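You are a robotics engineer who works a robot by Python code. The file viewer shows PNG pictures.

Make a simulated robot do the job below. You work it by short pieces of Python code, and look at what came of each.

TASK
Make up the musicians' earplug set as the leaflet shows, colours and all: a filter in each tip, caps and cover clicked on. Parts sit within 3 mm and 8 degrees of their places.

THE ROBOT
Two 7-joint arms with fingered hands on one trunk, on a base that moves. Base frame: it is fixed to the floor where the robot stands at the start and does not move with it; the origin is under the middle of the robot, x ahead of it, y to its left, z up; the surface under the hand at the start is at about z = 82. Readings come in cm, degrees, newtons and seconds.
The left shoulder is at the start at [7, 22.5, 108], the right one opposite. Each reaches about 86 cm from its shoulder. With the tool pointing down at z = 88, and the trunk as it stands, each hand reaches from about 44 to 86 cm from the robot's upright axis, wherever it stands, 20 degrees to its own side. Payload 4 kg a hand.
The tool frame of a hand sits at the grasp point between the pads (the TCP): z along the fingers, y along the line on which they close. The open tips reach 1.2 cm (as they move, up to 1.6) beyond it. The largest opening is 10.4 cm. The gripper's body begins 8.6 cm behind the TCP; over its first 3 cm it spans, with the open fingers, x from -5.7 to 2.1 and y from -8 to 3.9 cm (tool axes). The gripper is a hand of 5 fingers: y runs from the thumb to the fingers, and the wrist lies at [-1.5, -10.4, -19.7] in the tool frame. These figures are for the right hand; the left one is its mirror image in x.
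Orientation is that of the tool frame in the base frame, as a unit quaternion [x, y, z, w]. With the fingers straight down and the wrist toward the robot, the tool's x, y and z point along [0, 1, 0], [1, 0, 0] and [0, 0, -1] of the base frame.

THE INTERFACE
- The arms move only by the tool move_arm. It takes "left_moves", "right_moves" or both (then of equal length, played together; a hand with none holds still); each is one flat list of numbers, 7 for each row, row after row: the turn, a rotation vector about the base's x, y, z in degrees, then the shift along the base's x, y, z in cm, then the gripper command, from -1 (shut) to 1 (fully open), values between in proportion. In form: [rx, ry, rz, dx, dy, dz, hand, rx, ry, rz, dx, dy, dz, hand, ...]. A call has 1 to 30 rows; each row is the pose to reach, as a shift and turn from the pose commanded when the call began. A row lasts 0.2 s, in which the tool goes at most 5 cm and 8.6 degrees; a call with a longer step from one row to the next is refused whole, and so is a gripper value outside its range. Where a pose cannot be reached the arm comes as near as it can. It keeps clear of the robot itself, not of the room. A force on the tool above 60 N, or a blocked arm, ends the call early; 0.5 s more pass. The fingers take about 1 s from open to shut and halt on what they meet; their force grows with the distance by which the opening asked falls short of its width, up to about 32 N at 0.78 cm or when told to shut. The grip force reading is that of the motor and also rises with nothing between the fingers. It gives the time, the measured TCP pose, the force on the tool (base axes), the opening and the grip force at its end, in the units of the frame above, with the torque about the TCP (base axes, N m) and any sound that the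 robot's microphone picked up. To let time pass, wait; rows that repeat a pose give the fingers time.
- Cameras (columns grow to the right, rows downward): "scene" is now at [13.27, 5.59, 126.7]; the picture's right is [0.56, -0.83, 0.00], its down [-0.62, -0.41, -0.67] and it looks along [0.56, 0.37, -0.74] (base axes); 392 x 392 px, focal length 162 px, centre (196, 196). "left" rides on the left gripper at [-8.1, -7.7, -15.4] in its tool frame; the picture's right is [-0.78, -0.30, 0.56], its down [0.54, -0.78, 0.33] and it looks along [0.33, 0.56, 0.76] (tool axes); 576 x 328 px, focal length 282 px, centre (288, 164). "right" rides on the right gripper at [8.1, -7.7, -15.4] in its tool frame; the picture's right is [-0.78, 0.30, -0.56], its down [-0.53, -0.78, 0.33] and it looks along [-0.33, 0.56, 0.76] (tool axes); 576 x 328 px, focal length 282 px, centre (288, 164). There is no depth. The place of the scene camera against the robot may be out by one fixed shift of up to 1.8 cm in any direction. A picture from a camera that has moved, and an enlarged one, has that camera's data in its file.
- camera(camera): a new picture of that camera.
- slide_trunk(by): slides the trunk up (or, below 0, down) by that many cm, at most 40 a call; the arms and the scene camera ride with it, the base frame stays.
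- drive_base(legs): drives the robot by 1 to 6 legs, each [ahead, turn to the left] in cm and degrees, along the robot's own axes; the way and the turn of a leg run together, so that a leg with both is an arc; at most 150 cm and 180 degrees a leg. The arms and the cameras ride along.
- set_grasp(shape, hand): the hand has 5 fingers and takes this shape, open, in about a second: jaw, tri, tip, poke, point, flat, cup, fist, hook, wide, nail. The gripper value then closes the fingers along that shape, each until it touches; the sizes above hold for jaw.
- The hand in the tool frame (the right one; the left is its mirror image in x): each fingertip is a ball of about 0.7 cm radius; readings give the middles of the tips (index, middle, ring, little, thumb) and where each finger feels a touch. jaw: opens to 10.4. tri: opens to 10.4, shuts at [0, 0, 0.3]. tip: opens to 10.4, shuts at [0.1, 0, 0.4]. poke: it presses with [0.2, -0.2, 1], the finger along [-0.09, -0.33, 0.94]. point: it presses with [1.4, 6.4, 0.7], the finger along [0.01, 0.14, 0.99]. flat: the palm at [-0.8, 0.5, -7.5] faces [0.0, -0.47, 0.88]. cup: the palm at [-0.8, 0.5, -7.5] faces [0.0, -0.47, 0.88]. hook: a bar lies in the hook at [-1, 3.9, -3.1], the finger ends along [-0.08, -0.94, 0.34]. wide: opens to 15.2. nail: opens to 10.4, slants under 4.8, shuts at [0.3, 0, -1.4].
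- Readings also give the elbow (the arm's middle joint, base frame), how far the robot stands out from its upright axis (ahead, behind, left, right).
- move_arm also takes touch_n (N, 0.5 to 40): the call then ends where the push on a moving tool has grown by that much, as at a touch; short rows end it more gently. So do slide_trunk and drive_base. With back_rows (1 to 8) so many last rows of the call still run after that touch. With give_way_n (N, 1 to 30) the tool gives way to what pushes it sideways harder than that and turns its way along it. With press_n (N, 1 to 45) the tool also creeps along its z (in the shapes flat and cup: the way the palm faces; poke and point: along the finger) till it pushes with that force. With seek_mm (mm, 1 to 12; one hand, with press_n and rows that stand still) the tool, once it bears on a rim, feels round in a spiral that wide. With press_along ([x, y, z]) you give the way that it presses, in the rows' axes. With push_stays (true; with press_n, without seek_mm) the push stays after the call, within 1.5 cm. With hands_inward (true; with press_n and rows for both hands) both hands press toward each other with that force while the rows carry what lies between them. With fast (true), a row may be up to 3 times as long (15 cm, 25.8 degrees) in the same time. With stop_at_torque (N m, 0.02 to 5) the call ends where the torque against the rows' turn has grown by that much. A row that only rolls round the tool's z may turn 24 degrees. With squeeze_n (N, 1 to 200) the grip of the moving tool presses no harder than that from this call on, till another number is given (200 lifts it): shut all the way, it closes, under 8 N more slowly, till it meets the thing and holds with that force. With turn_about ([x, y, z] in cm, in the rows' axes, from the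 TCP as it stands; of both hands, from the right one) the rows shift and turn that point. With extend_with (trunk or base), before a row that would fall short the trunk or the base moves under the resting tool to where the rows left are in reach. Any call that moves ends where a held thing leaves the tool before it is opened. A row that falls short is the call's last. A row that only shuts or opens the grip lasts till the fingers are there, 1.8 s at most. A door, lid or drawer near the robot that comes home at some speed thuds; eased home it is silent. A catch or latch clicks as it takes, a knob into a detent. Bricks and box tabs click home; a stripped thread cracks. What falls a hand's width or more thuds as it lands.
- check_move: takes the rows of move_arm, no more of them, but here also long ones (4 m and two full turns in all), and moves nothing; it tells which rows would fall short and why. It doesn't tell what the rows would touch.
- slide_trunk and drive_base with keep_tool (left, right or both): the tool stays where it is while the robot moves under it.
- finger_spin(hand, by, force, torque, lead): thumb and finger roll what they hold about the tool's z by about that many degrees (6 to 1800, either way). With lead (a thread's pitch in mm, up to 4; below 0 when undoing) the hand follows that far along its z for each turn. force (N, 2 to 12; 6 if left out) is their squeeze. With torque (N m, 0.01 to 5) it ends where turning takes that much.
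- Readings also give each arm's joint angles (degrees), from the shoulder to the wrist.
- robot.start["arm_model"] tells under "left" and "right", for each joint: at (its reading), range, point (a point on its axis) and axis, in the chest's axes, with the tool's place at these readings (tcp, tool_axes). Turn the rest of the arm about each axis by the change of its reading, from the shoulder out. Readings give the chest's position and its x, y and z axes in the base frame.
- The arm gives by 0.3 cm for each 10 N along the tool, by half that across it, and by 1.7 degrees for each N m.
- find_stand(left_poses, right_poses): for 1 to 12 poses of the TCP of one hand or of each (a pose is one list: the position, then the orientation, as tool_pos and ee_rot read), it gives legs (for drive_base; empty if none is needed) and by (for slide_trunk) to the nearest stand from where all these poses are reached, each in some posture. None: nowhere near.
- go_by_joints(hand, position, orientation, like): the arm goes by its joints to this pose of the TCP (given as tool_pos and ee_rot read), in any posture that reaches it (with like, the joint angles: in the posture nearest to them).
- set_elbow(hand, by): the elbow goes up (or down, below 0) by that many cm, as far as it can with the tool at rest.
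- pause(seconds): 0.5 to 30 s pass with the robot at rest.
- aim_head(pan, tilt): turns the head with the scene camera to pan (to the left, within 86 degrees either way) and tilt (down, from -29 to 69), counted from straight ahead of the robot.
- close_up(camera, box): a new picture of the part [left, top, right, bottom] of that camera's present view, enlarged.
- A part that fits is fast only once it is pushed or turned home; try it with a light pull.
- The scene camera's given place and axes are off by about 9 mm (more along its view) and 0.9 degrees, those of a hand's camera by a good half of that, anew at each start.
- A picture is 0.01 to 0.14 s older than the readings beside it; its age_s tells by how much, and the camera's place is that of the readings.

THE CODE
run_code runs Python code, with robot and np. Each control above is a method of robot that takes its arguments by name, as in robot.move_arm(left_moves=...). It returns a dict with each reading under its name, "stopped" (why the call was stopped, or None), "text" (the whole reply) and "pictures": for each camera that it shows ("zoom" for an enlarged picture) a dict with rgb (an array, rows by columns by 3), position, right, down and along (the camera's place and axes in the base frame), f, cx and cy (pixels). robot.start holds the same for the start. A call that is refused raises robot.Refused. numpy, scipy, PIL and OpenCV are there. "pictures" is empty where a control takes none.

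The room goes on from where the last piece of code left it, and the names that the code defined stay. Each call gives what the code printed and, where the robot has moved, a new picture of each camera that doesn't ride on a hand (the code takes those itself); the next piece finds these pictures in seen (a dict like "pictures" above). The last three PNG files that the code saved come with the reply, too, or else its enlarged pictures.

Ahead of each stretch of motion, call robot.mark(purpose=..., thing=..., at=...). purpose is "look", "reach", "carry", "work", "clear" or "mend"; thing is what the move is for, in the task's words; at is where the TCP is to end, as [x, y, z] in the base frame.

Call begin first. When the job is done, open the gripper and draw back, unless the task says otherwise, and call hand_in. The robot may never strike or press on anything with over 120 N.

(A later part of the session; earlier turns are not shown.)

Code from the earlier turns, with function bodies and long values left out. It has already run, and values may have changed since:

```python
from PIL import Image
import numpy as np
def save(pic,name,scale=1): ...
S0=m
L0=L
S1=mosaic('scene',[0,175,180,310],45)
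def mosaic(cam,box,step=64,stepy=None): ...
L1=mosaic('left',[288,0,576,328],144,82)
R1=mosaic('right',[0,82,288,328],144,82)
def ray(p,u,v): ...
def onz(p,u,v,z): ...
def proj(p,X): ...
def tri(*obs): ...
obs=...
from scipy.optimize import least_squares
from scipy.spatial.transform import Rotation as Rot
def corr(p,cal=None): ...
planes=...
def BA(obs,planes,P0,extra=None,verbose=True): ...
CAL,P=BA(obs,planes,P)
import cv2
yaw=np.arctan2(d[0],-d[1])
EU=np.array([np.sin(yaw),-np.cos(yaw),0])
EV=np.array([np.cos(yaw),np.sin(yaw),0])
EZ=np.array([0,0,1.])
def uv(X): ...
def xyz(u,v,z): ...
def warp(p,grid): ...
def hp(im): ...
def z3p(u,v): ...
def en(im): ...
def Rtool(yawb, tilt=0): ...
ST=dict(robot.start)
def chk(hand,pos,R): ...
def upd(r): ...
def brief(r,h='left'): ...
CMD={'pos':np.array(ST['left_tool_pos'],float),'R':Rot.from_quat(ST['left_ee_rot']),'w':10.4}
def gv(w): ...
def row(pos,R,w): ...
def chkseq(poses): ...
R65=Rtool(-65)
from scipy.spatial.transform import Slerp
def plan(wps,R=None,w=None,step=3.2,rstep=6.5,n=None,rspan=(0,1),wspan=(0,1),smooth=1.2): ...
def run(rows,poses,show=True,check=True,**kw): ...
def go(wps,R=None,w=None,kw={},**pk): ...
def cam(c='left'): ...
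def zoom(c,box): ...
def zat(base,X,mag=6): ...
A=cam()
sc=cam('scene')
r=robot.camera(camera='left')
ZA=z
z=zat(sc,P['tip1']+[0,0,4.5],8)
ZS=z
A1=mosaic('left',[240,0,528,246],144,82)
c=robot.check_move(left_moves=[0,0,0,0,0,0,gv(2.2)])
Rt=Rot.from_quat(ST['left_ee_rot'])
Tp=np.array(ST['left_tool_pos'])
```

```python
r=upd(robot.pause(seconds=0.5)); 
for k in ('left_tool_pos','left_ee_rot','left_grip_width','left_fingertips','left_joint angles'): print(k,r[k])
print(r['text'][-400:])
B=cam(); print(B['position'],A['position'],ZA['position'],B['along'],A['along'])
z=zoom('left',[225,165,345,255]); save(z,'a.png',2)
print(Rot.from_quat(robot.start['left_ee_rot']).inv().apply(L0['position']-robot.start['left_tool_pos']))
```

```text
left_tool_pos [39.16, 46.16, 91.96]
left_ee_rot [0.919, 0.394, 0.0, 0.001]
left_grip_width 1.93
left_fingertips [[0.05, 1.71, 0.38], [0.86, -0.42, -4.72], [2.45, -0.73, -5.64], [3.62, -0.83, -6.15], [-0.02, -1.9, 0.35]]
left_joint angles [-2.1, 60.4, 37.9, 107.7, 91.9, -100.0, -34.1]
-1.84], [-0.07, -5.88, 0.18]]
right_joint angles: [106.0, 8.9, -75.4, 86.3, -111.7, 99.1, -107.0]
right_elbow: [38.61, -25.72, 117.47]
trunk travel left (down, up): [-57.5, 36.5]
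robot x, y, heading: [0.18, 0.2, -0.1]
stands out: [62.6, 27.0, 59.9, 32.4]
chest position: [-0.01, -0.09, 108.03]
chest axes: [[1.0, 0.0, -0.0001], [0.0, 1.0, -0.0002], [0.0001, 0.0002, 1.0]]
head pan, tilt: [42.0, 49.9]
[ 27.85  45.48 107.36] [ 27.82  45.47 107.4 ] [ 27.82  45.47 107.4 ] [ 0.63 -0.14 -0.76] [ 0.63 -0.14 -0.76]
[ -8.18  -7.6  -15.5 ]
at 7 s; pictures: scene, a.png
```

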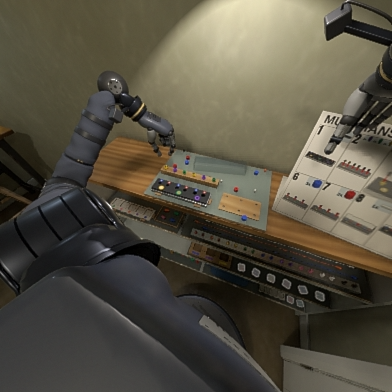

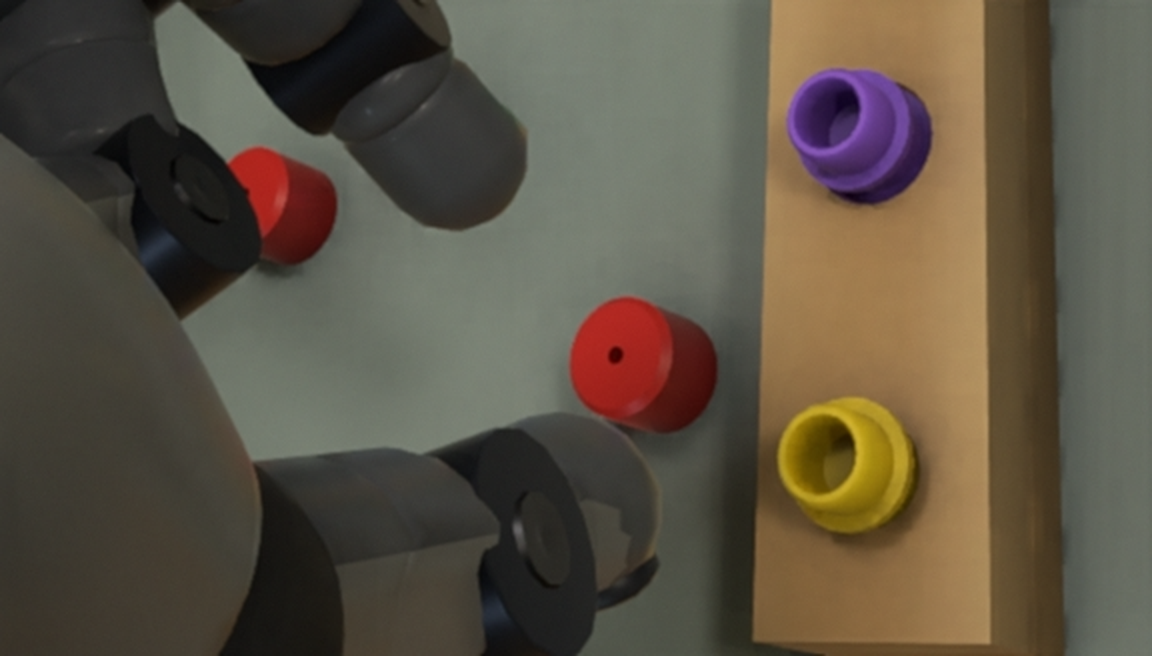

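```python
from scipy.ndimage import map_coordinates, gaussian_filter, gaussian_filter1d
def circle(p,X0,r0,win=0.2,ang=(0,360),n=72,sign=0,fixr=False,chan=None,iters=2,cp=None):
    """fit a horizontal circle near X0 in picture p; returns centre, radius, rms, share of inliers"""
    q=cp or corr(p); im=p['rgb'].astype(np.float32)
    if chan is not None: im=chan(im)[...,None]
    im=gaussian_filter(im,(0.8,0.8,0)); X=np.array(X0,float); r=r0
    th=np.radians(np.linspace(ang[0],ang[1],n,endpoint=False)); D=np.cos(th)[:,None]*EU+np.sin(th)[:,None]*EV
    for it in range(iters):
        rr=np.linspace(max(r-win,0.0),r+win,61); G=X+D[:,None,:]*rr[None,:,None]; U=proj(q,G)-0.5
        V=np.stack([map_coordinates(im[...,c],[U[...,1],U[...,0]],order=1,mode='nearest') for c in range(im.shape[2])],-1)
        g=np.gradient(gaussian_filter1d(V,1.5,axis=1),axis=1)
        m=np.linalg.norm(g,axis=2) if sign==0 else sign*g.sum(2)
        m[:,:2]=0;m[:,-2:]=0; i=m.argmax(1); a=np.arange(n)
        y0,y1,y2=m[a,np.maximum(i-1,0)],m[a,i],m[a,np.minimum(i+1,60)]; off=np.clip(0.5*(y0-y2)/(y0-2*y1+y2-1e-9),-1,1)
        E=X+D*(rr[i]+off*(rr[1]-rr[0]))[:,None]
        f=lambda x:np.linalg.norm(E[:,:2]-x[:2],axis=1)-(r0 if fixr else x[2])
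        s=least_squares(f,[X[0],X[1],r],loss='soft_l1',f_scale=0.03); s=least_squares(f,s.x,loss='cauchy',f_scale=0.012)
        X[:2]=s.x[:2]; r=r0 if fixr else s.x[2]; win=max(win*0.5,0.05); e=f(s.x)
    inl=np.abs(e)<0.025
    return X,r,float(np.sqrt(np.mean(e[inl]**2))) if inl.any() else 9,float(inl.mean())
P['ringP']=xyz(-12.44,43.85,85.8)
for i,k in enumerate(['L1','R1','L2','R2','L3','R3']): P['h%d'%(i+1)]=P[k]-1.5*EV
LAB=['L1','R1','L2','R2','L3','R3']; RING=['ringY','ringG','ringP']; HOLE=['h%d'%i for i in range(1,7)]
RAD={k:0.5 for k in LAB}; RAD.update({k:0.9 for k in RING}); RAD.update({'h1':.65,'h2':.65,'h3':.72,'h4':.72,'h5':.8,'h6':.8})
mx=lambda im:im.max(2)
sc=cam('scene'); ZB={};ZSc={}
for k in LAB+RING+HOLE:
    ZB[k]=zat(B,P[k]); ZSc[k]=zat(sc,P[k])
    o=[]
    for p_ in (ZB[k],ZSc[k],L1):
        X,r_,e,f_=circle(p_,P[k],RAD[k],win=0.35,sign=(1 if k in HOLE else -1),chan=mx,iters=3); o.append((np.round(uv(X)[:2],2).tolist(),round(r_,3),round(f_,2)))
    print(k,o)
ZA=z; ZS=zat(sc,P['tip1']+[0,0,4.5],8); save(ZS,'b.png',2)
```

```text
L1 [([-27.0, 46.67], np.float64(0.451), 1.0), ([-27.08, 46.96], np.float64(0.45), 0.86), ([-27.13, 46.99], np.float64(0.451), 1.0)]
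R1 [([-23.98, 46.67], np.float64(0.451), 1.0), ([-24.08, 46.95], np.float64(0.45), 0.72), ([-24.13, 46.99], np.float64(0.45), 1.0)]
L2 [([-20.37, 46.67], np.float64(0.451), 1.0), ([-20.47, 46.94], np.float64(0.444), 0.85), ([-20.52, 46.99], np.float64(0.448), 1.0)]
R2 [([-17.36, 46.68], np.float64(0.453), 1.0), ([-17.47, 46.93], np.float64(0.443), 0.69), ([-17.52, 46.99], np.float64(0.45), 1.0)]
L3 [([-13.74, 46.68], np.float64(0.453), 1.0), ([-13.87, 46.95], np.float64(0.448), 0.93), ([-13.92, 46.99], np.float64(0.45), 1.0)]
R3 [([-10.75, 46.68], np.float64(0.454), 1.0), ([-10.87, 46.92], np.float64(0.448), 0.83), ([-10.93, 46.99], np.float64(0.452), 1.0)]
ringY [([-25.5, 43.53], np.float64(0.801), 1.0), ([-25.57, 43.83], np.float64(0.808), 0.9), ([-25.63, 43.85], np.float64(0.803), 1.0)]
ringG [([-18.88, 43.53], np.float64(0.799), 1.0), ([-18.97, 43.81], np.float64(0.8), 0.89), ([-19.02, 43.85], np.float64(0.797), 1.0)]
ringP [([-12.28, 43.54], np.float64(0.8), 1.0), ([-12.36, 43.81], np.float64(0.796), 0.94), ([-12.42, 43.85], np.float64(0.801), 0.64)]
h1 [([-27.01, 45.28], np.float64(0.617), 0.99), ([-27.06, 45.58], np.float64(0.595), 0.89), ([-27.14, 45.6], np.float64(0.611), 1.0)]
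h2 [([-24.0, 45.28], np.float64(0.615), 1.0), ([-24.06, 45.56], np.float64(0.596), 0.92), ([-24.13, 45.6], np.float64(0.612), 1.0)]
h3 [([-20.4, 45.28], np.float64(0.689), 1.0), ([-20.45, 45.56], np.float64(0.677), 0.93), ([-20.53, 45.6], np.float64(0.688), 1.0)]
h4 [([-17.38, 45.29], np.float64(0.687), 1.0), ([-17.45, 45.55], np.float64(0.673), 0.89), ([-17.53, 45.6], np.float64(0.688), 1.0)]
h5 [([-13.78, 45.29], np.float64(0.763), 1.0), ([-13.86, 45.55], np.float64(0.75), 0.92), ([-13.93, 45.61], np.float64(0.762), 0.99)]
h6 [([-10.79, 45.29], np.float64(0.762), 1.0), ([-10.86, 45.54], np.float64(0.751), 0.88), ([-10.95, 45.61], np.float64(0.761), 0.99)]
at 7 s; pictures: b.png
```

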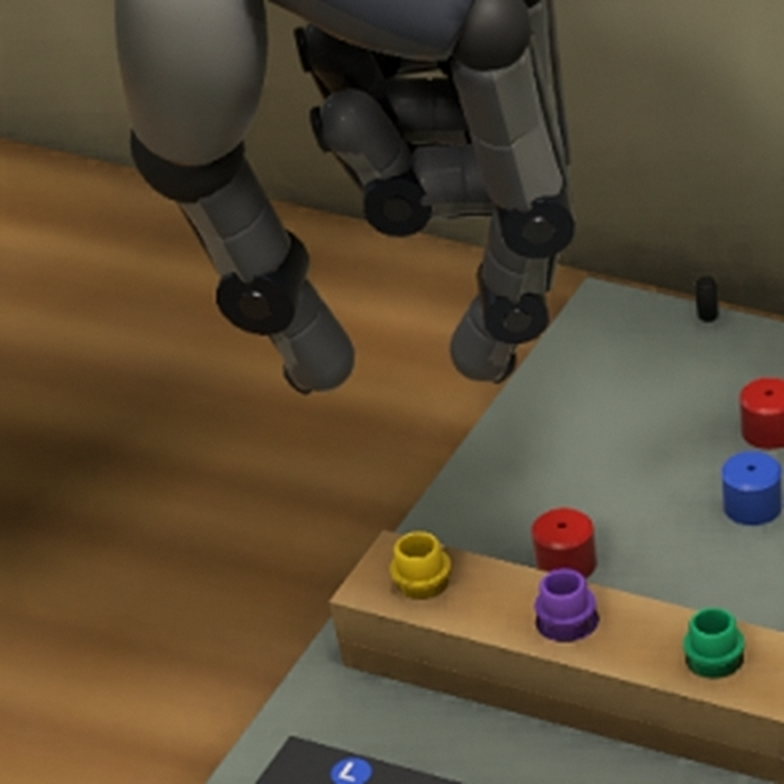

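```python
HU=[-8.1,-5.1,-1.5,1.5,5.1,8.1]
TM={}
for i,k in enumerate(LAB): TM[k]=(HU[i],1.39,0.45)
for i,k in enumerate(RING): TM[k]=((i-1)*6.6,-1.75,0.8)
for i,k in enumerate(HOLE): TM[k]=(HU[i],0,[.615,.69,.765][i//2])
def traypt(T,k):
    a=T[3]; return np.array(T[:3])+TM[k][0]*np.array([np.sin(a),-np.cos(a),0])+TM[k][1]*np.array([np.cos(a),np.sin(a),0])
def det(p,k,X=None):
    X,r_,e,f_=circle(p,P[k] if X is None else X,TM[k][2],win=0.35,sign=(1 if k in HOLE else -1),chan=mx,iters=3)
    if f_<0.65 or abs(r_-TM[k][2])>0.04: return None
    return proj(corr(p),X)
OBS=[]  # (pic, view, key, u, v, sigma)
def add(p,view,k,q,sg): 
    if q is not None: OBS.append((p,view,k,np.array(q,float),sg))
for k in TM:
    add(ZB[k],'B',k,det(ZB[k],k),0.5); add(ZSc[k],'sc',k,det(ZSc[k],k),0.4); add(L1,'L1',k,det(L1,k),0.4) if k!='ringP' else None
    add(S0,'S0',k,det(S0,k),0.5); add(S1,'S1',k,det(S1,k),0.5)
vn={id(S0):'S0',id(S1):'S1',id(L1):'L1',id(R1):'R1'}
for k,o in obs.items():
    if k in TM: continue
    for p_,u,v in o: add(p_,vn[id(p_)],k,(u,v),1.5)
# hand-picked in the new views
A1['cam']='left'
for k,q in {'capRnear':(201.5,856.5),'capBright':(78,23),'tip1':(315,914),'tip2':(318,727),'tip3':(319,561),'tip4':(321,410),'tip5':(324,278),'tip6':(327,157),'rackBR':(303,155),'fW1':(288,174),'fO1':(279,557),'fK1':(284,301),'boardhole':(509,6)}.items(): add(A1,'A',k,q,1.5)
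for k,q in {'L1':(666.5,826.5),'R1':(651,667.5),'L2':(634,497.5),'R2':(621.5,370),'L3':(608,233),'R3':(597.5,129),'ringY':(857.5,722.5),'ringG':(800.5,387.5),'ringP':(756,123)}.items(): add(A1,'A',k,q,1.0)
for k,q in {'capRnear':(562,525.5),'capBfar':(751,468),'capRfar':(769,393),'tip1':(416,546),'tip2':(563,584),'tip3':(713,622),'rackFL':(331,601),'matBL':(586,279)}.items(): add(ZS,'sc',k,np.array(q)/2,0.8)
Rt=Rot.from_quat(ST['left_ee_rot']); Tp=np.array(ST['left_tool_pos'])
FIX={'ix':Tp+Rt.apply(ST['left_fingertips'][0]),'th':Tp+Rt.apply(ST['left_fingertips'][4])}
add(ZA,'B','ix',(454/2,155/2),3); add(ZA,'B','th',(577/2,497/2),3); add(ZS,'sc','ix',(483/2,349/2),1.5); add(ZS,'sc','th',(320/2,356/2),1.5)
TRAY=np.r_[xyz(-19.03,45.6,85.8),yaw]
def vcorr(q,d):
    A=np.stack([q['right'],q['down'],q['along']],1); A=Rot.from_rotvec(np.radians(d[3:])).as_matrix()@A
    q=dict(q); q['position']=q['position']+d[:3]; q['right'],q['down'],q['along']=A.T; return q
def BA2(verbose=True,extra=None):
    global CAL,TRAY,VD
    keys=sorted({o[2] for o in OBS}-set(TM)-set(FIX)); views=sorted({o[1] for o in OBS})
    groups={}
    for o in OBS: groups.setdefault(id(o[0]),[]).append(o)
    def unpack(x):
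        cal={'scene':x[:9],'left':np.r_[x[9:15],0,0,0],'right':np.r_[x[15:21],0,0,0]}; T=x[21:25]; n=25
        vd={v:x[n+6*i:n+6*i+6] for i,v in enumerate(views)}; n+=6*len(views)
        pts={k:x[n+3*i:n+3*i+3] for i,k in enumerate(keys)}; pts.update({k:traypt(T,k) for k in TM}); pts.update(FIX)
        return cal,T,vd,pts
    def res(x):
        cal,T,vd,pts=unpack(x); out=[]
        for g in groups.values():
            q=vcorr(corr(g[0][0],cal),vd[g[0][1]])
            out.append(((proj(q,np.array([pts[o[2]] for o in g]))-np.array([o[3] for o in g]))/np.array([o[4] for o in g])[:,None]).ravel())
        for nm,g in planes.items():
            if nm=='foam': continue
            zs=np.array([pts[k][2] for k in g if k in pts]); out.append((zs-zs.mean())/0.03)
        out+=[x[:3]/0.6,x[3:6]/0.6,x[6:9]/0.8]
        for a in (9,15): out+=[x[a:a+3]/0.3,x[a+3:a+6]/0.33]
        for v in views: out+=[vd[v][:3]/0.04,vd[v][3:]/0.06]
        if extra: out.append(extra(cal,T,pts))
        return np.concatenate(out)
    x0=np.r_[CAL['scene'],CAL['left'][:6],CAL['right'][:6],TRAY,np.zeros(6*len(views)),np.concatenate([P[k] for k in keys])]
    s=least_squares(res,x0,loss='soft_l1',f_scale=2.5,x_scale='jac',max_nfev=30)
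    CAL,TRAY,VD,pts=unpack(s.x); P.update({k:np.array(v) for k,v in pts.items()})
    if verbose:
        print('cost',s.cost,len(s.fun),CAL,uv(TRAY[:3]),np.degrees(TRAY[3])); 
        for v in VD: print(v,VD[v])
        for o in OBS:
            e=proj(vcorr(corr(o[0]),VD[o[1]]),P[o[2]])-o[3]
            if np.abs(e).max()>2*o[4] or o[2] in FIX: print(o[1],o[2],e)
BA2()
for k in P:
    if k not in TM: print(k,uv(P[k]))
```

```text
cost 87.08044755173945 444 {'scene': array([-0.52,  0.4 , -0.57, -0.81,  0.25, -0.11, -0.49, -0.18,  0.14]), 'left': array([ 0.73,  0.89,  0.97, -0.12,  0.39, -0.26,  0.  ,  0.  ,  0.  ]), 'right': array([-0.22, -0.19, -0.19,  0.01, -0.14,  0.25,  0.  ,  0.  ,  0.  ])} [-19.34  45.41  85.15] 21.75939176580661
A [ 0.    0.01 -0.04  0.02  0.01 -0.02]
B [-0.02  0.01  0.01 -0.01  0.03  0.02]
L1 [ 0.02 -0.    0.01  0.01 -0.03  0.01]
R1 [-0.    0.01  0.    0.01 -0.   -0.  ]
S0 [-0.01 -0.02  0.02 -0.01  0.02 -0.02]
S1 [ 0.    0.   -0.01  0.   -0.02  0.04]
sc [ 0.    0.01 -0.01 -0.01 -0.01 -0.02]
B h6 [-0.04 -1.1 ]
S1 capRmid [-1.23  3.15]
L1 tip1 [-4.04  0.87]
S1 tip2 [-3.33  0.87]
L1 tip2 [-4.2 -0.6]
L1 tip3 [-3.3 -0.2]
B ix [-0.16 -1.17]
B th [-3.49  4.53]
sc ix [0.53 0.95]
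sc th [-0.12  1.52]
capRfar [-24.29  63.91  84.28]
capBfar [-23.55  60.89  84.28]
capRnear [-27.14  57.12  84.29]
capRmid [-1.46 53.24 84.3 ]
capBright [ 4.18 64.59 84.29]
matBL [-31.89  68.61  82.92]
matBR [10.08 68.68 82.92]
matFL [-31.72  40.61  82.91]
tip1 [-28.84  53.17  86.17]
tip2 [-25.02  53.18  86.13]
tip3 [-21.23  53.18  86.18]
tip4 [-17.39  53.15  86.23]
tip5 [-13.58  53.17  86.19]
tip6 [-9.78 53.16 86.21]
rackFL [-30.57  51.69  85.18]
rackBR [-8.08 54.48 85.16]
fW1 [-7.41 55.49 84.18]
fW2 [ 4.89 54.91 84.18]
fOfar [ 7.34 67.19 84.17]
fKfar [-27.84  67.92  84.17]
fK1 [-11.9   55.5   84.18]
fO1 [-19.77  55.38  84.18]
boardhole [-3.86 49.16 83.39]
boardhole2 [ 1.14 49.2  83.38]
boardhole3 [ 6.13 49.21 83.4 ]
ix [-26.91  54.2   91.58]
th [-30.16  52.62  91.61]
at 7 s; pictures: none, as the robot has not moved
```

```python
def vc(p,view): return vcorr(corr(p),VD[view])
def ortho(p,q,X,half=1.2,px=192):
    t=(np.arange(px)+0.5)/px*2*half-half
    G=np.array(X)+t[None,:,None]*EU-t[:,None,None]*EV
    U=(proj(q,G)-0.5).astype(np.float32)
    return cv2.remap(p['rgb'],U[...,0],U[...,1],cv2.INTER_CUBIC)
def ring(im,r,half=1.2,c=(255,255,255),off=(0,0)):
    px=im.shape[0]; s=px/2/half; im=np.ascontiguousarray(im)
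    for a in np.radians(np.arange(0,360,15)):
        im[int(np.clip(px/2-(off[1]+r*np.sin(a))*s,0,px-1)),int(np.clip(px/2+(off[0]+r*np.cos(a))*s,0,px-1))]=c
    return im
TIPS=['tip%d'%i for i in range(1,7)]
ZT={k:zat(B,P[k]) for k in TIPS}; ZTs={k:zat(sc,P[k]) for k in TIPS}
rows=[]
for f_ in (lambda k:(ZT[k],'B'),lambda k:(L1,'L1'),lambda k:(ZTs[k],'sc'),lambda k:(S1,'S1')):
    rows.append(np.hstack([ring(ring(ortho(f_(k)[0],vc(*f_(k)),P[k]),0.5),0.35) for k in TIPS]))
Image.fromarray(np.vstack(rows)).resize((1536,1024),Image.LANCZOS).save('a.png')
```

```text
at 7 s; pictures: a.png
```

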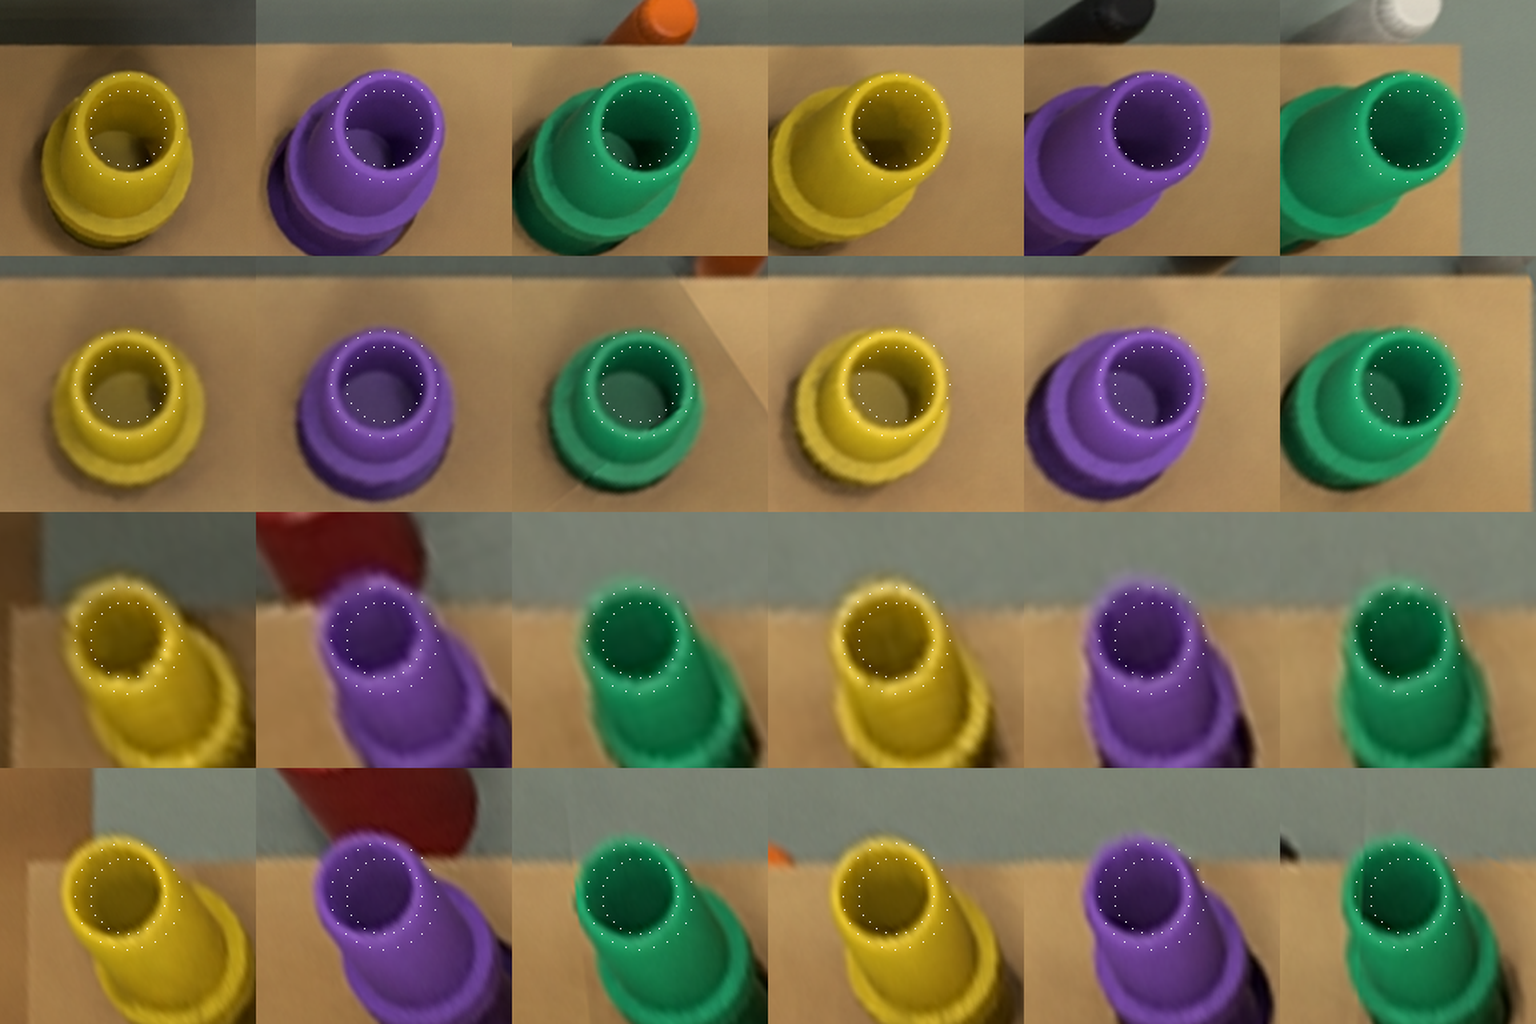

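```python
import time
def axes(q): return np.stack([q['right'],q['down'],q['along']],1)
# rim centres from the far silhouette in four views
def farang(q,X,half=75):
    d=uv(np.array(X)-q['position']); a=np.degrees(np.arctan2(d[1],d[0])); return (a-half,a+half)
def tiprim(p,q,X,r=0.52,win=0.15):
    return circle(p,X,r,win=win,ang=farang(q,X,85),n=40,fixr=True,cp=q)
for k in TIPS:
    ob=[]
    for p_,v in ((ZT[k],'B'),(L1,'L1'),(S1,'S1'),(S0,'S0')):
        q=vc(p_,v); X,r_,e,f_=tiprim(p_,q,P[k]); ob.append((q,*proj(q,X)))
    X,e=tri(*ob); print(k,uv(X),e); P[k]=X
qB=vc(B,'B'); PINCH_C=axes(qB).T@((FIX['ix']+FIX['th'])/2-qB['position']); print(PINCH_C)
def with_pose(p,q):
    o=dict(p); o.update({k:q[k] for k in('position','right','down','along')}); return o
SKIP=set()
def locate(verbose=True):
    """left camera's pose from the case's marks"""
    b=cam(); q0=corr(b); ob=[]
    for k in TM:
        if k in SKIP: continue
        u,v=proj(q0,P[k])
        if not(10<u<566 and 10<v<318): continue
        z=zat(b,P[k]); d=det(z,k)
        if d is not None: ob.append((k,(d-[z['cx'],z['cy']])/z['f']))
    n=dict(q0,f=1,cx=0,cy=0)
    if ob:
        Xs=np.array([P[k] for k,_ in ob]); U=np.array([d for _,d in ob])
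        f=lambda x:np.r_[((proj(vcorr(n,x),Xs)-U)*1695/0.7).ravel(),x[:3]/0.08,x[3:]/0.1]
        s=least_squares(f,np.zeros(6),loss='soft_l1',f_scale=2); x=s.x; rms=np.sqrt(np.mean(f(x)[:-6]**2))*0.7
    else: x=np.zeros(6); rms=0
    q=vcorr(q0,x); pin=q['position']+axes(q)@PINCH_C
    if verbose: print('marks',len(ob),'rms px %.2f'%rms,'corr',x,'pinch uvz',uv(pin))
    return b,q,pin
def zq(b,q,X,mag=6):
    z=zat(b,X,mag); return with_pose(z,q)
t0=time.time(); b,q,pin=locate(); print(time.time()-t0)
tgt=np.array([*P['tip1'][:2],86.08])
go([CMD['pos']+tgt-pin],w=2.0,step=2)
b,q,pin=locate(); print('want',uv(tgt))
def look(X=None,names=('a.png','b.png'),mag=6,smag=8):
    X=pin if X is None else X
    z=zq(b,q,X,mag); save(z,names[0],2); s_=zat(sc,X,smag); save(s_,names[1],2); return z,s_
z,s_=look()
```

```text
tip1 [-28.85  53.06  86.26] [0.06, 0.06, 0.05, 0.05]
tip2 [-25.08  53.11  86.25] [0.05, 0.09, 0.03, 0.04]
tip3 [-21.26  53.08  86.23] [0.06, 0.05, 0.02, 0.04]
tip4 [-17.44  53.14  86.15] [0.02, 0.07, 0.03, 0.04]
tip5 [-13.66  53.1   86.22] [0.07, 0.05, 0.02, 0.03]
tip6 [-9.84 53.11 86.23] [0.04, 0.02, 0.04, 0.04]
[-0.78  2.86 18.06]
marks 15 rms px 0.50 corr [-0.02  0.02  0.01 -0.01  0.04  0.01] pinch uvz [-28.53  53.41  91.6 ]
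7.885683059692383
t 8.0 stop None uvz [-28.72  52.99  86.37] F [-1.2, -0.1, -0.9] M [0.02, -0.03, 0.01] w 2.03 g 0.0
    left joints allow a turn about the tool's z of: [150.0, -120.0]
marks 11 rms px 0.60 corr [-0.03  0.04 -0.14  0.1   0.13 -0.01] pinch uvz [-28.85  53.08  86.08]
want [-28.85  53.06  86.08]
at 8 s; pictures: scene, a.png, b.png
```

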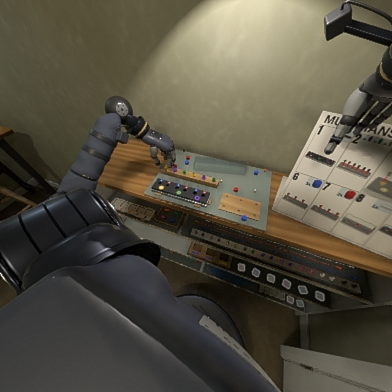

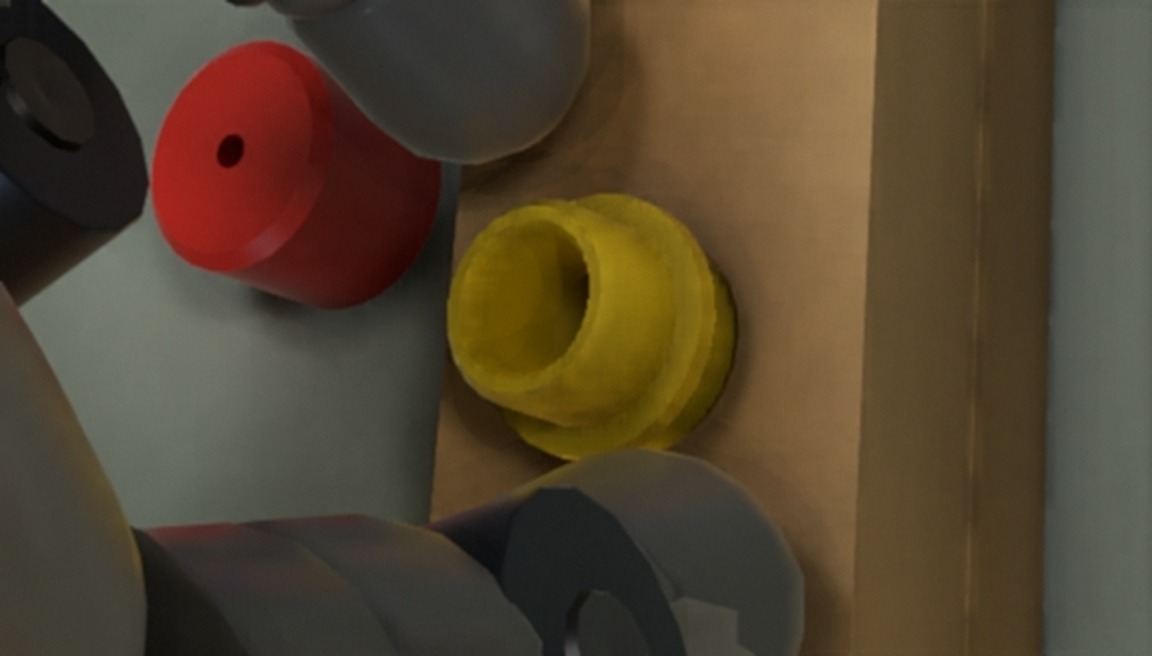

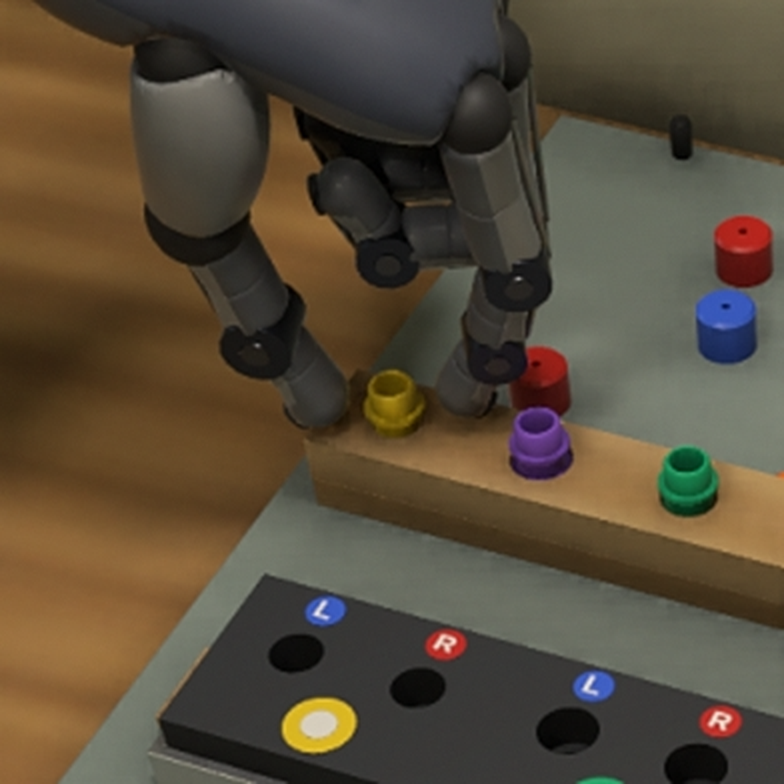

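```python
def tips_():
    f=ST['left_fingertips']; print('ix',f[0],'th',f[4])
def grip(n=5,**kw):
    r=run(row(CMD['pos'],CMD['R'],0),[(CMD['pos'].copy(),CMD['R'],0)],check=False,squeeze_n=n,**kw); tips_(); return r
r=grip(5)
b,q,pin=locate(); z,s_=look()
```

```text
t 9.1 stop None uvz [-28.72  53.    86.4 ] F [0.0, 1.4, -0.4] M [-0.01, 0.02, -0.01] w 0.83 g 4.3
    left_mean force: [-0.02, 0.08, 0.17]
    left_touch: [[-0.14, 0.59, 0.36], -, -, -, [-0.09, -0.47, 0.38]]
    right_mean force: [-0.04, 0.06, 0.37]
    left joints allow a turn about the tool's z of: [150.0, -120.0]
ix [-0.06, 1.11, 0.45] th [-0.02, -1.12, 0.24]
marks 11 rms px 0.59 corr [-0.03  0.05 -0.14  0.11  0.12 -0.02] pinch uvz [-28.84  53.1   86.1 ]
at 9 s; pictures: scene, a.png, b.png
```

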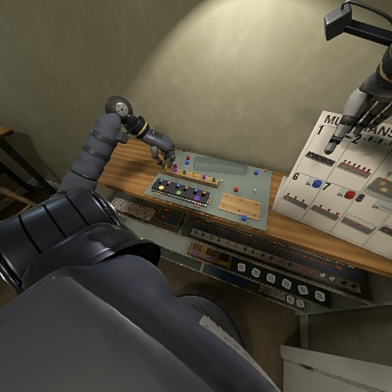

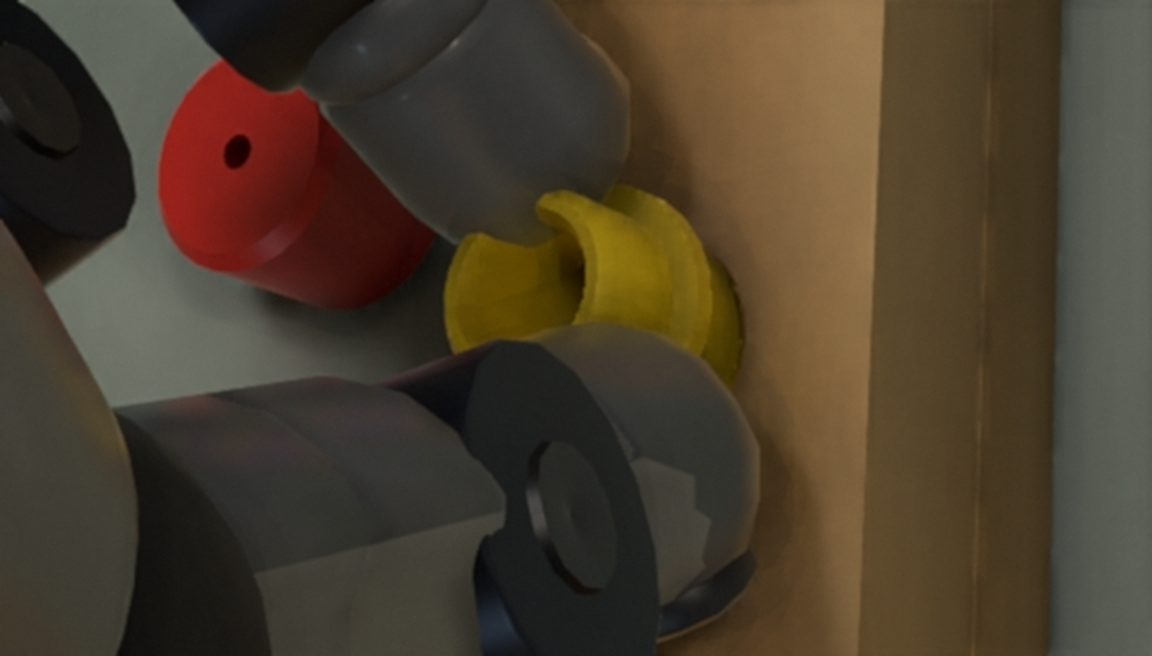

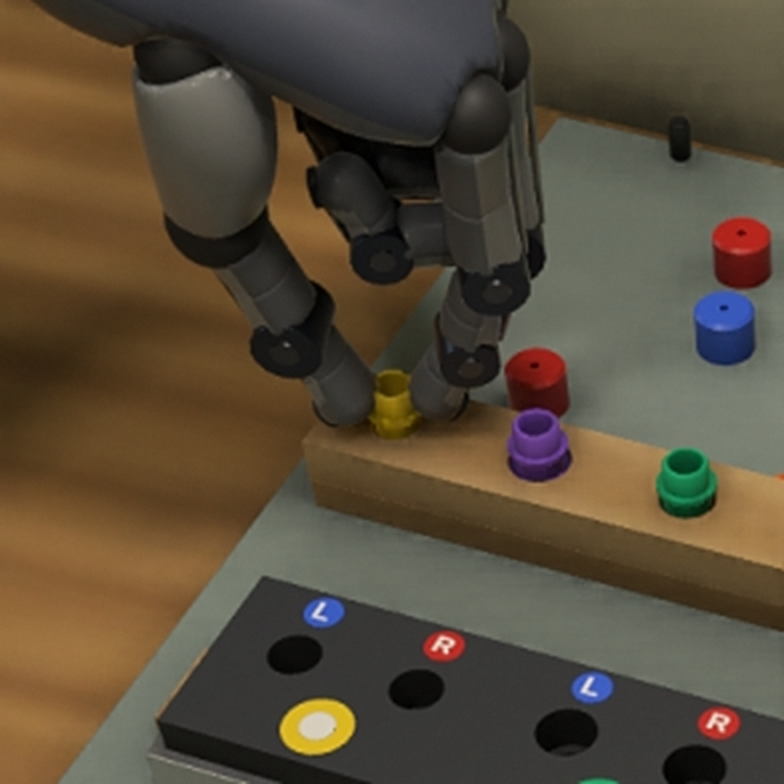

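```python
def mark(purpose,thing,at): robot.mark(purpose=purpose,thing=thing,at=[round(float(x),2) for x in at])
d=P['h1']-P['tip1']; d[2]=0
mark('carry','yellow tip',CMD['pos']+d)
c=CMD['pos'].copy()
go([c+[0,0,3.0],c+d*0.5+[0,0,3.2],c+d+[0,0,2.6]],step=2,smooth=0.8); tips_()
b,q,pin=locate(); z,s_=look(pin-[0,0,1.2],mag=5,smag=10)
```

```text
t 11.3 stop None uvz [-27.35  45.36  89.27] F [-1.0, -0.6, 0.8] M [-0.04, 0.01, -0.01] w 0.6 g 5.0
    left_touch: [[-0.1, 0.63, 0.43], -, -, -, [-0.04, -0.48, 0.43]]
    left joints allow a turn about the tool's z of: [80.0, -50.0]
ix [-0.06, 1.11, 0.45] th [0.08, -0.98, 0.28]
marks 14 rms px 0.41 corr [-0.02  0.    0.01 -0.    0.02 -0.02] pinch uvz [-27.47  45.43  88.71]
at 11 s; pictures: scene, a.png, b.png
```

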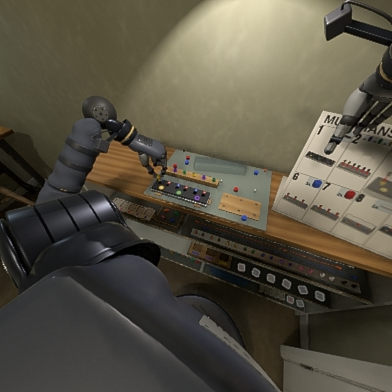

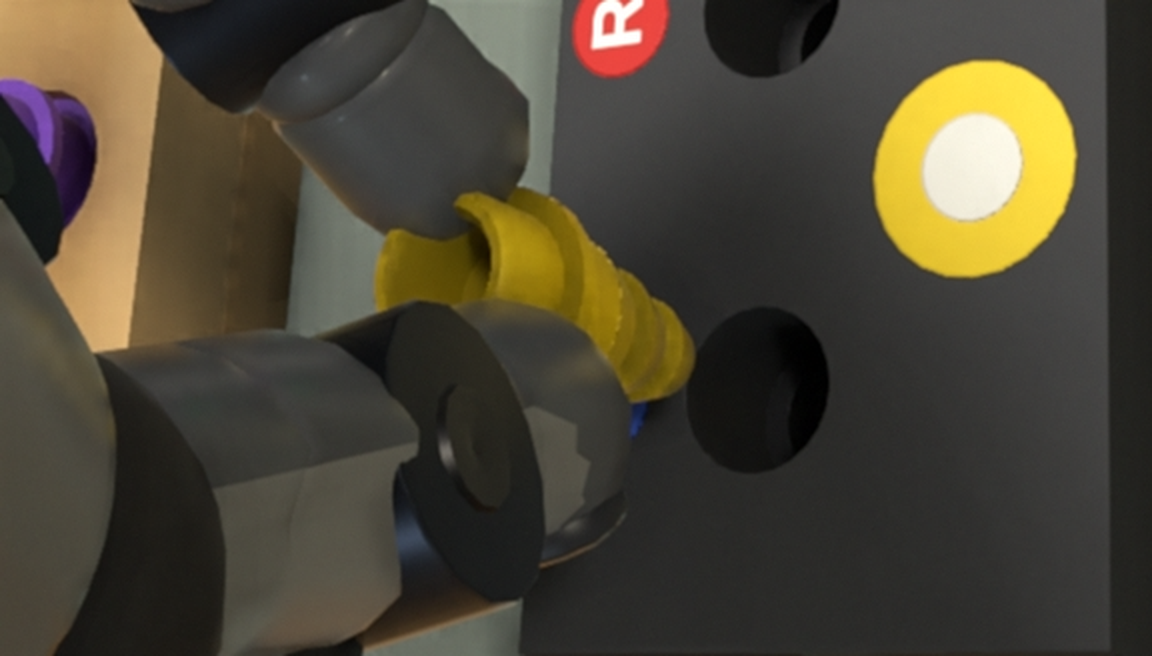

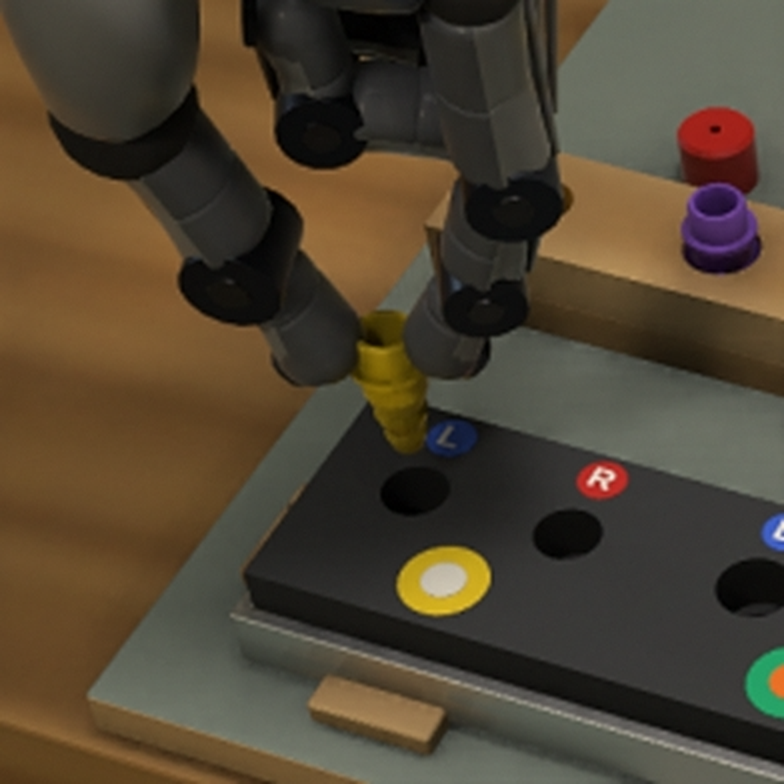

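```python
def locate_scene():
    b=cam('scene'); q0=corr(b); ob=[]
    z=zat(b,TRAY[:3],6)
    for k in TM:
        if k in SKIP: continue
        d=det(z,k)
        if d is not None: ob.append((k,(d-[z['cx'],z['cy']])/z['f']))
    n=dict(q0,f=1,cx=0,cy=0); x=np.zeros(6)
    if ob:
        Xs=np.array([P[k] for k,_ in ob]); U=np.array([d for _,d in ob])
        f=lambda x:np.r_[((proj(vcorr(n,x),Xs)-U)*969/0.4).ravel(),x[:3]/0.04,x[3:]/0.06]
        x=least_squares(f,np.zeros(6),loss='soft_l1',f_scale=2).x
    print('scene marks',len(ob),x)
    return b,vcorr(q0,x)
sc,qs=locate_scene(); s_=with_pose(s_,qs)
for nm,a,c_ in (('top',(435,268),(383,330)),('bottom',(655,358),(407,437))):
    X,e=tri((z,a[0]/2,a[1]/2),(s_,c_[0]/2,c_[1]/2)); print(nm,uv(X),e)
print('hole',uv(P['h1']))
def overlay(p,circs,scale=2,col=(0,255,255)):
    im=np.array(Image.fromarray(p['rgb']).resize((p['rgb'].shape[1]*scale,p['rgb'].shape[0]*scale),Image.LANCZOS))
    for c in circs:
        X,r_=c[0],c[1]; ax=np.array(c[2]) if len(c)>2 else EZ
        e1=np.cross(ax,EV);e1/=np.linalg.norm(e1);e2=np.cross(ax,e1)
        th=np.linspace(0,2*np.pi,36,endpoint=False)
        for u,v in proj(p,np.array(X)+r_*(np.cos(th)[:,None]*e1+np.sin(th)[:,None]*e2))*scale: cv2.circle(im,(int(u),int(v)),1,col,-1)
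    return im
top=pin+[0,0,0.15]
cs=[(top,.52),(top-[0,0,.7],.7),(top-[0,0,2.6],.3),(P['h1'],.615)]
Image.fromarray(overlay(z,cs)).save('a.png'); Image.fromarray(overlay(s_,cs)).save('b.png')
```

```text
scene marks 14 [ 0.   -0.    0.   -0.   -0.01 -0.  ]
top [-27.38  45.51  88.95] [0.01, 0.01]
bottom [-27.44  45.52  86.35] [0.01, 0.01]
hole [-27.44  45.39  85.15]
at 11 s; pictures: a.png, b.png
```

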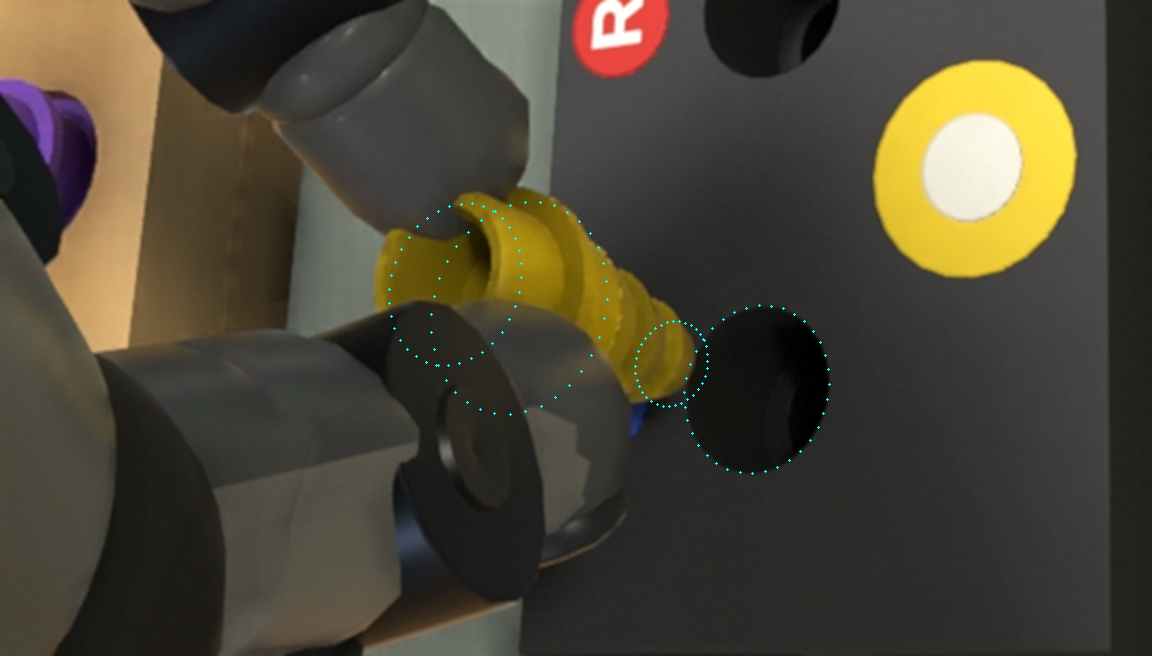

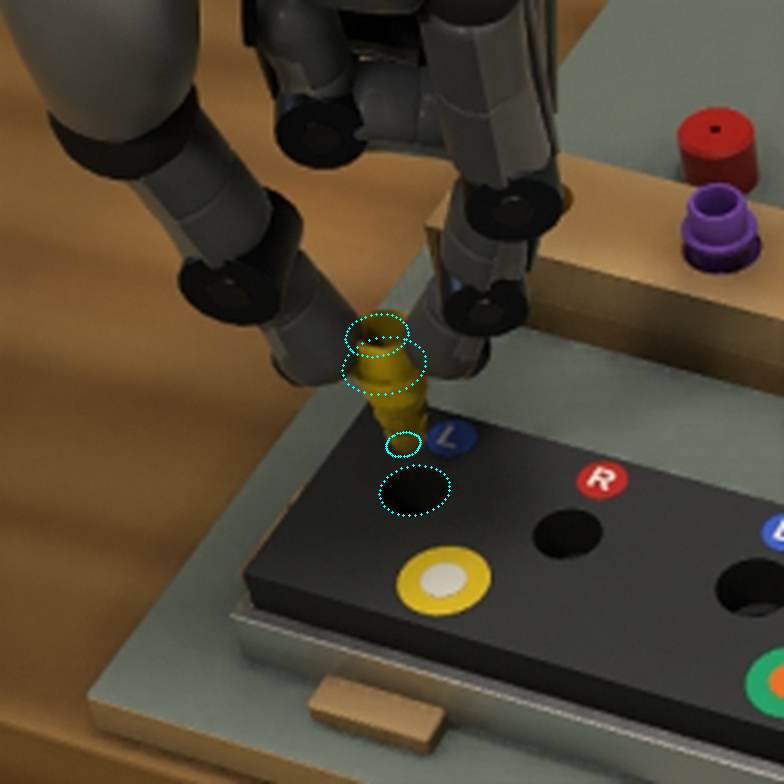

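```python
def line(steps,w=None):
    rows=[];poses=[]; w=CMD['w'] if w is None else w
    for i,d in enumerate(steps):
        wi=w[i] if isinstance(w,(list,tuple)) else w
        p=CMD['pos']+np.array(d,float); rows+=row(p,CMD['R'],wi); poses.append((p,CMD['R'],wi))
    return rows,poses
def down(dxy,zs,touch=3,**kw):
    c0=CMD['pos'].copy(); m0=np.array(ST['left_tool_pos'])
    rows,poses=line([np.array([dxy[0],dxy[1],0])+[0,0,-z] for z in zs])
    r=run(rows,poses,touch_n=touch,**kw)
    m1=np.array(r['left_tool_pos']); print('moved uvz',uv(m1-m0))
    if r['stopped']: CMD['pos']=c0+(m1-m0)
    tips_(); return r
r=down(xyz(-0.03,-0.125,0),[0.4,0.9,1.4,1.8,2.1,2.35,2.55,2.75])
b,q,pin=locate(); z,s_=look(pin-[0,0,0.3],mag=6,smag=10)
```

```text
t 13.4 stop None uvz [-27.3   45.13  86.41] F [0.5, 0.5, 4.0] M [0.03, -0.01, -0.04] w 0.6 g 5.1
    left_touch: [[-0.14, 0.53, 0.55], -, -, -, [-0.02, -0.52, 0.47]]
    left joints allow a turn about the tool's z of: [100.0, -50.0]
moved uvz [ 0.06 -0.24 -2.86]
ix [-0.06, 1.11, 0.45] th [0.08, -0.98, 0.28]
marks 12 rms px 0.55 corr [ 0.01 -0.    0.02 -0.    0.05  0.05] pinch uvz [-27.44  45.25  85.99]
at 13 s; pictures: scene, a.png, b.png
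```

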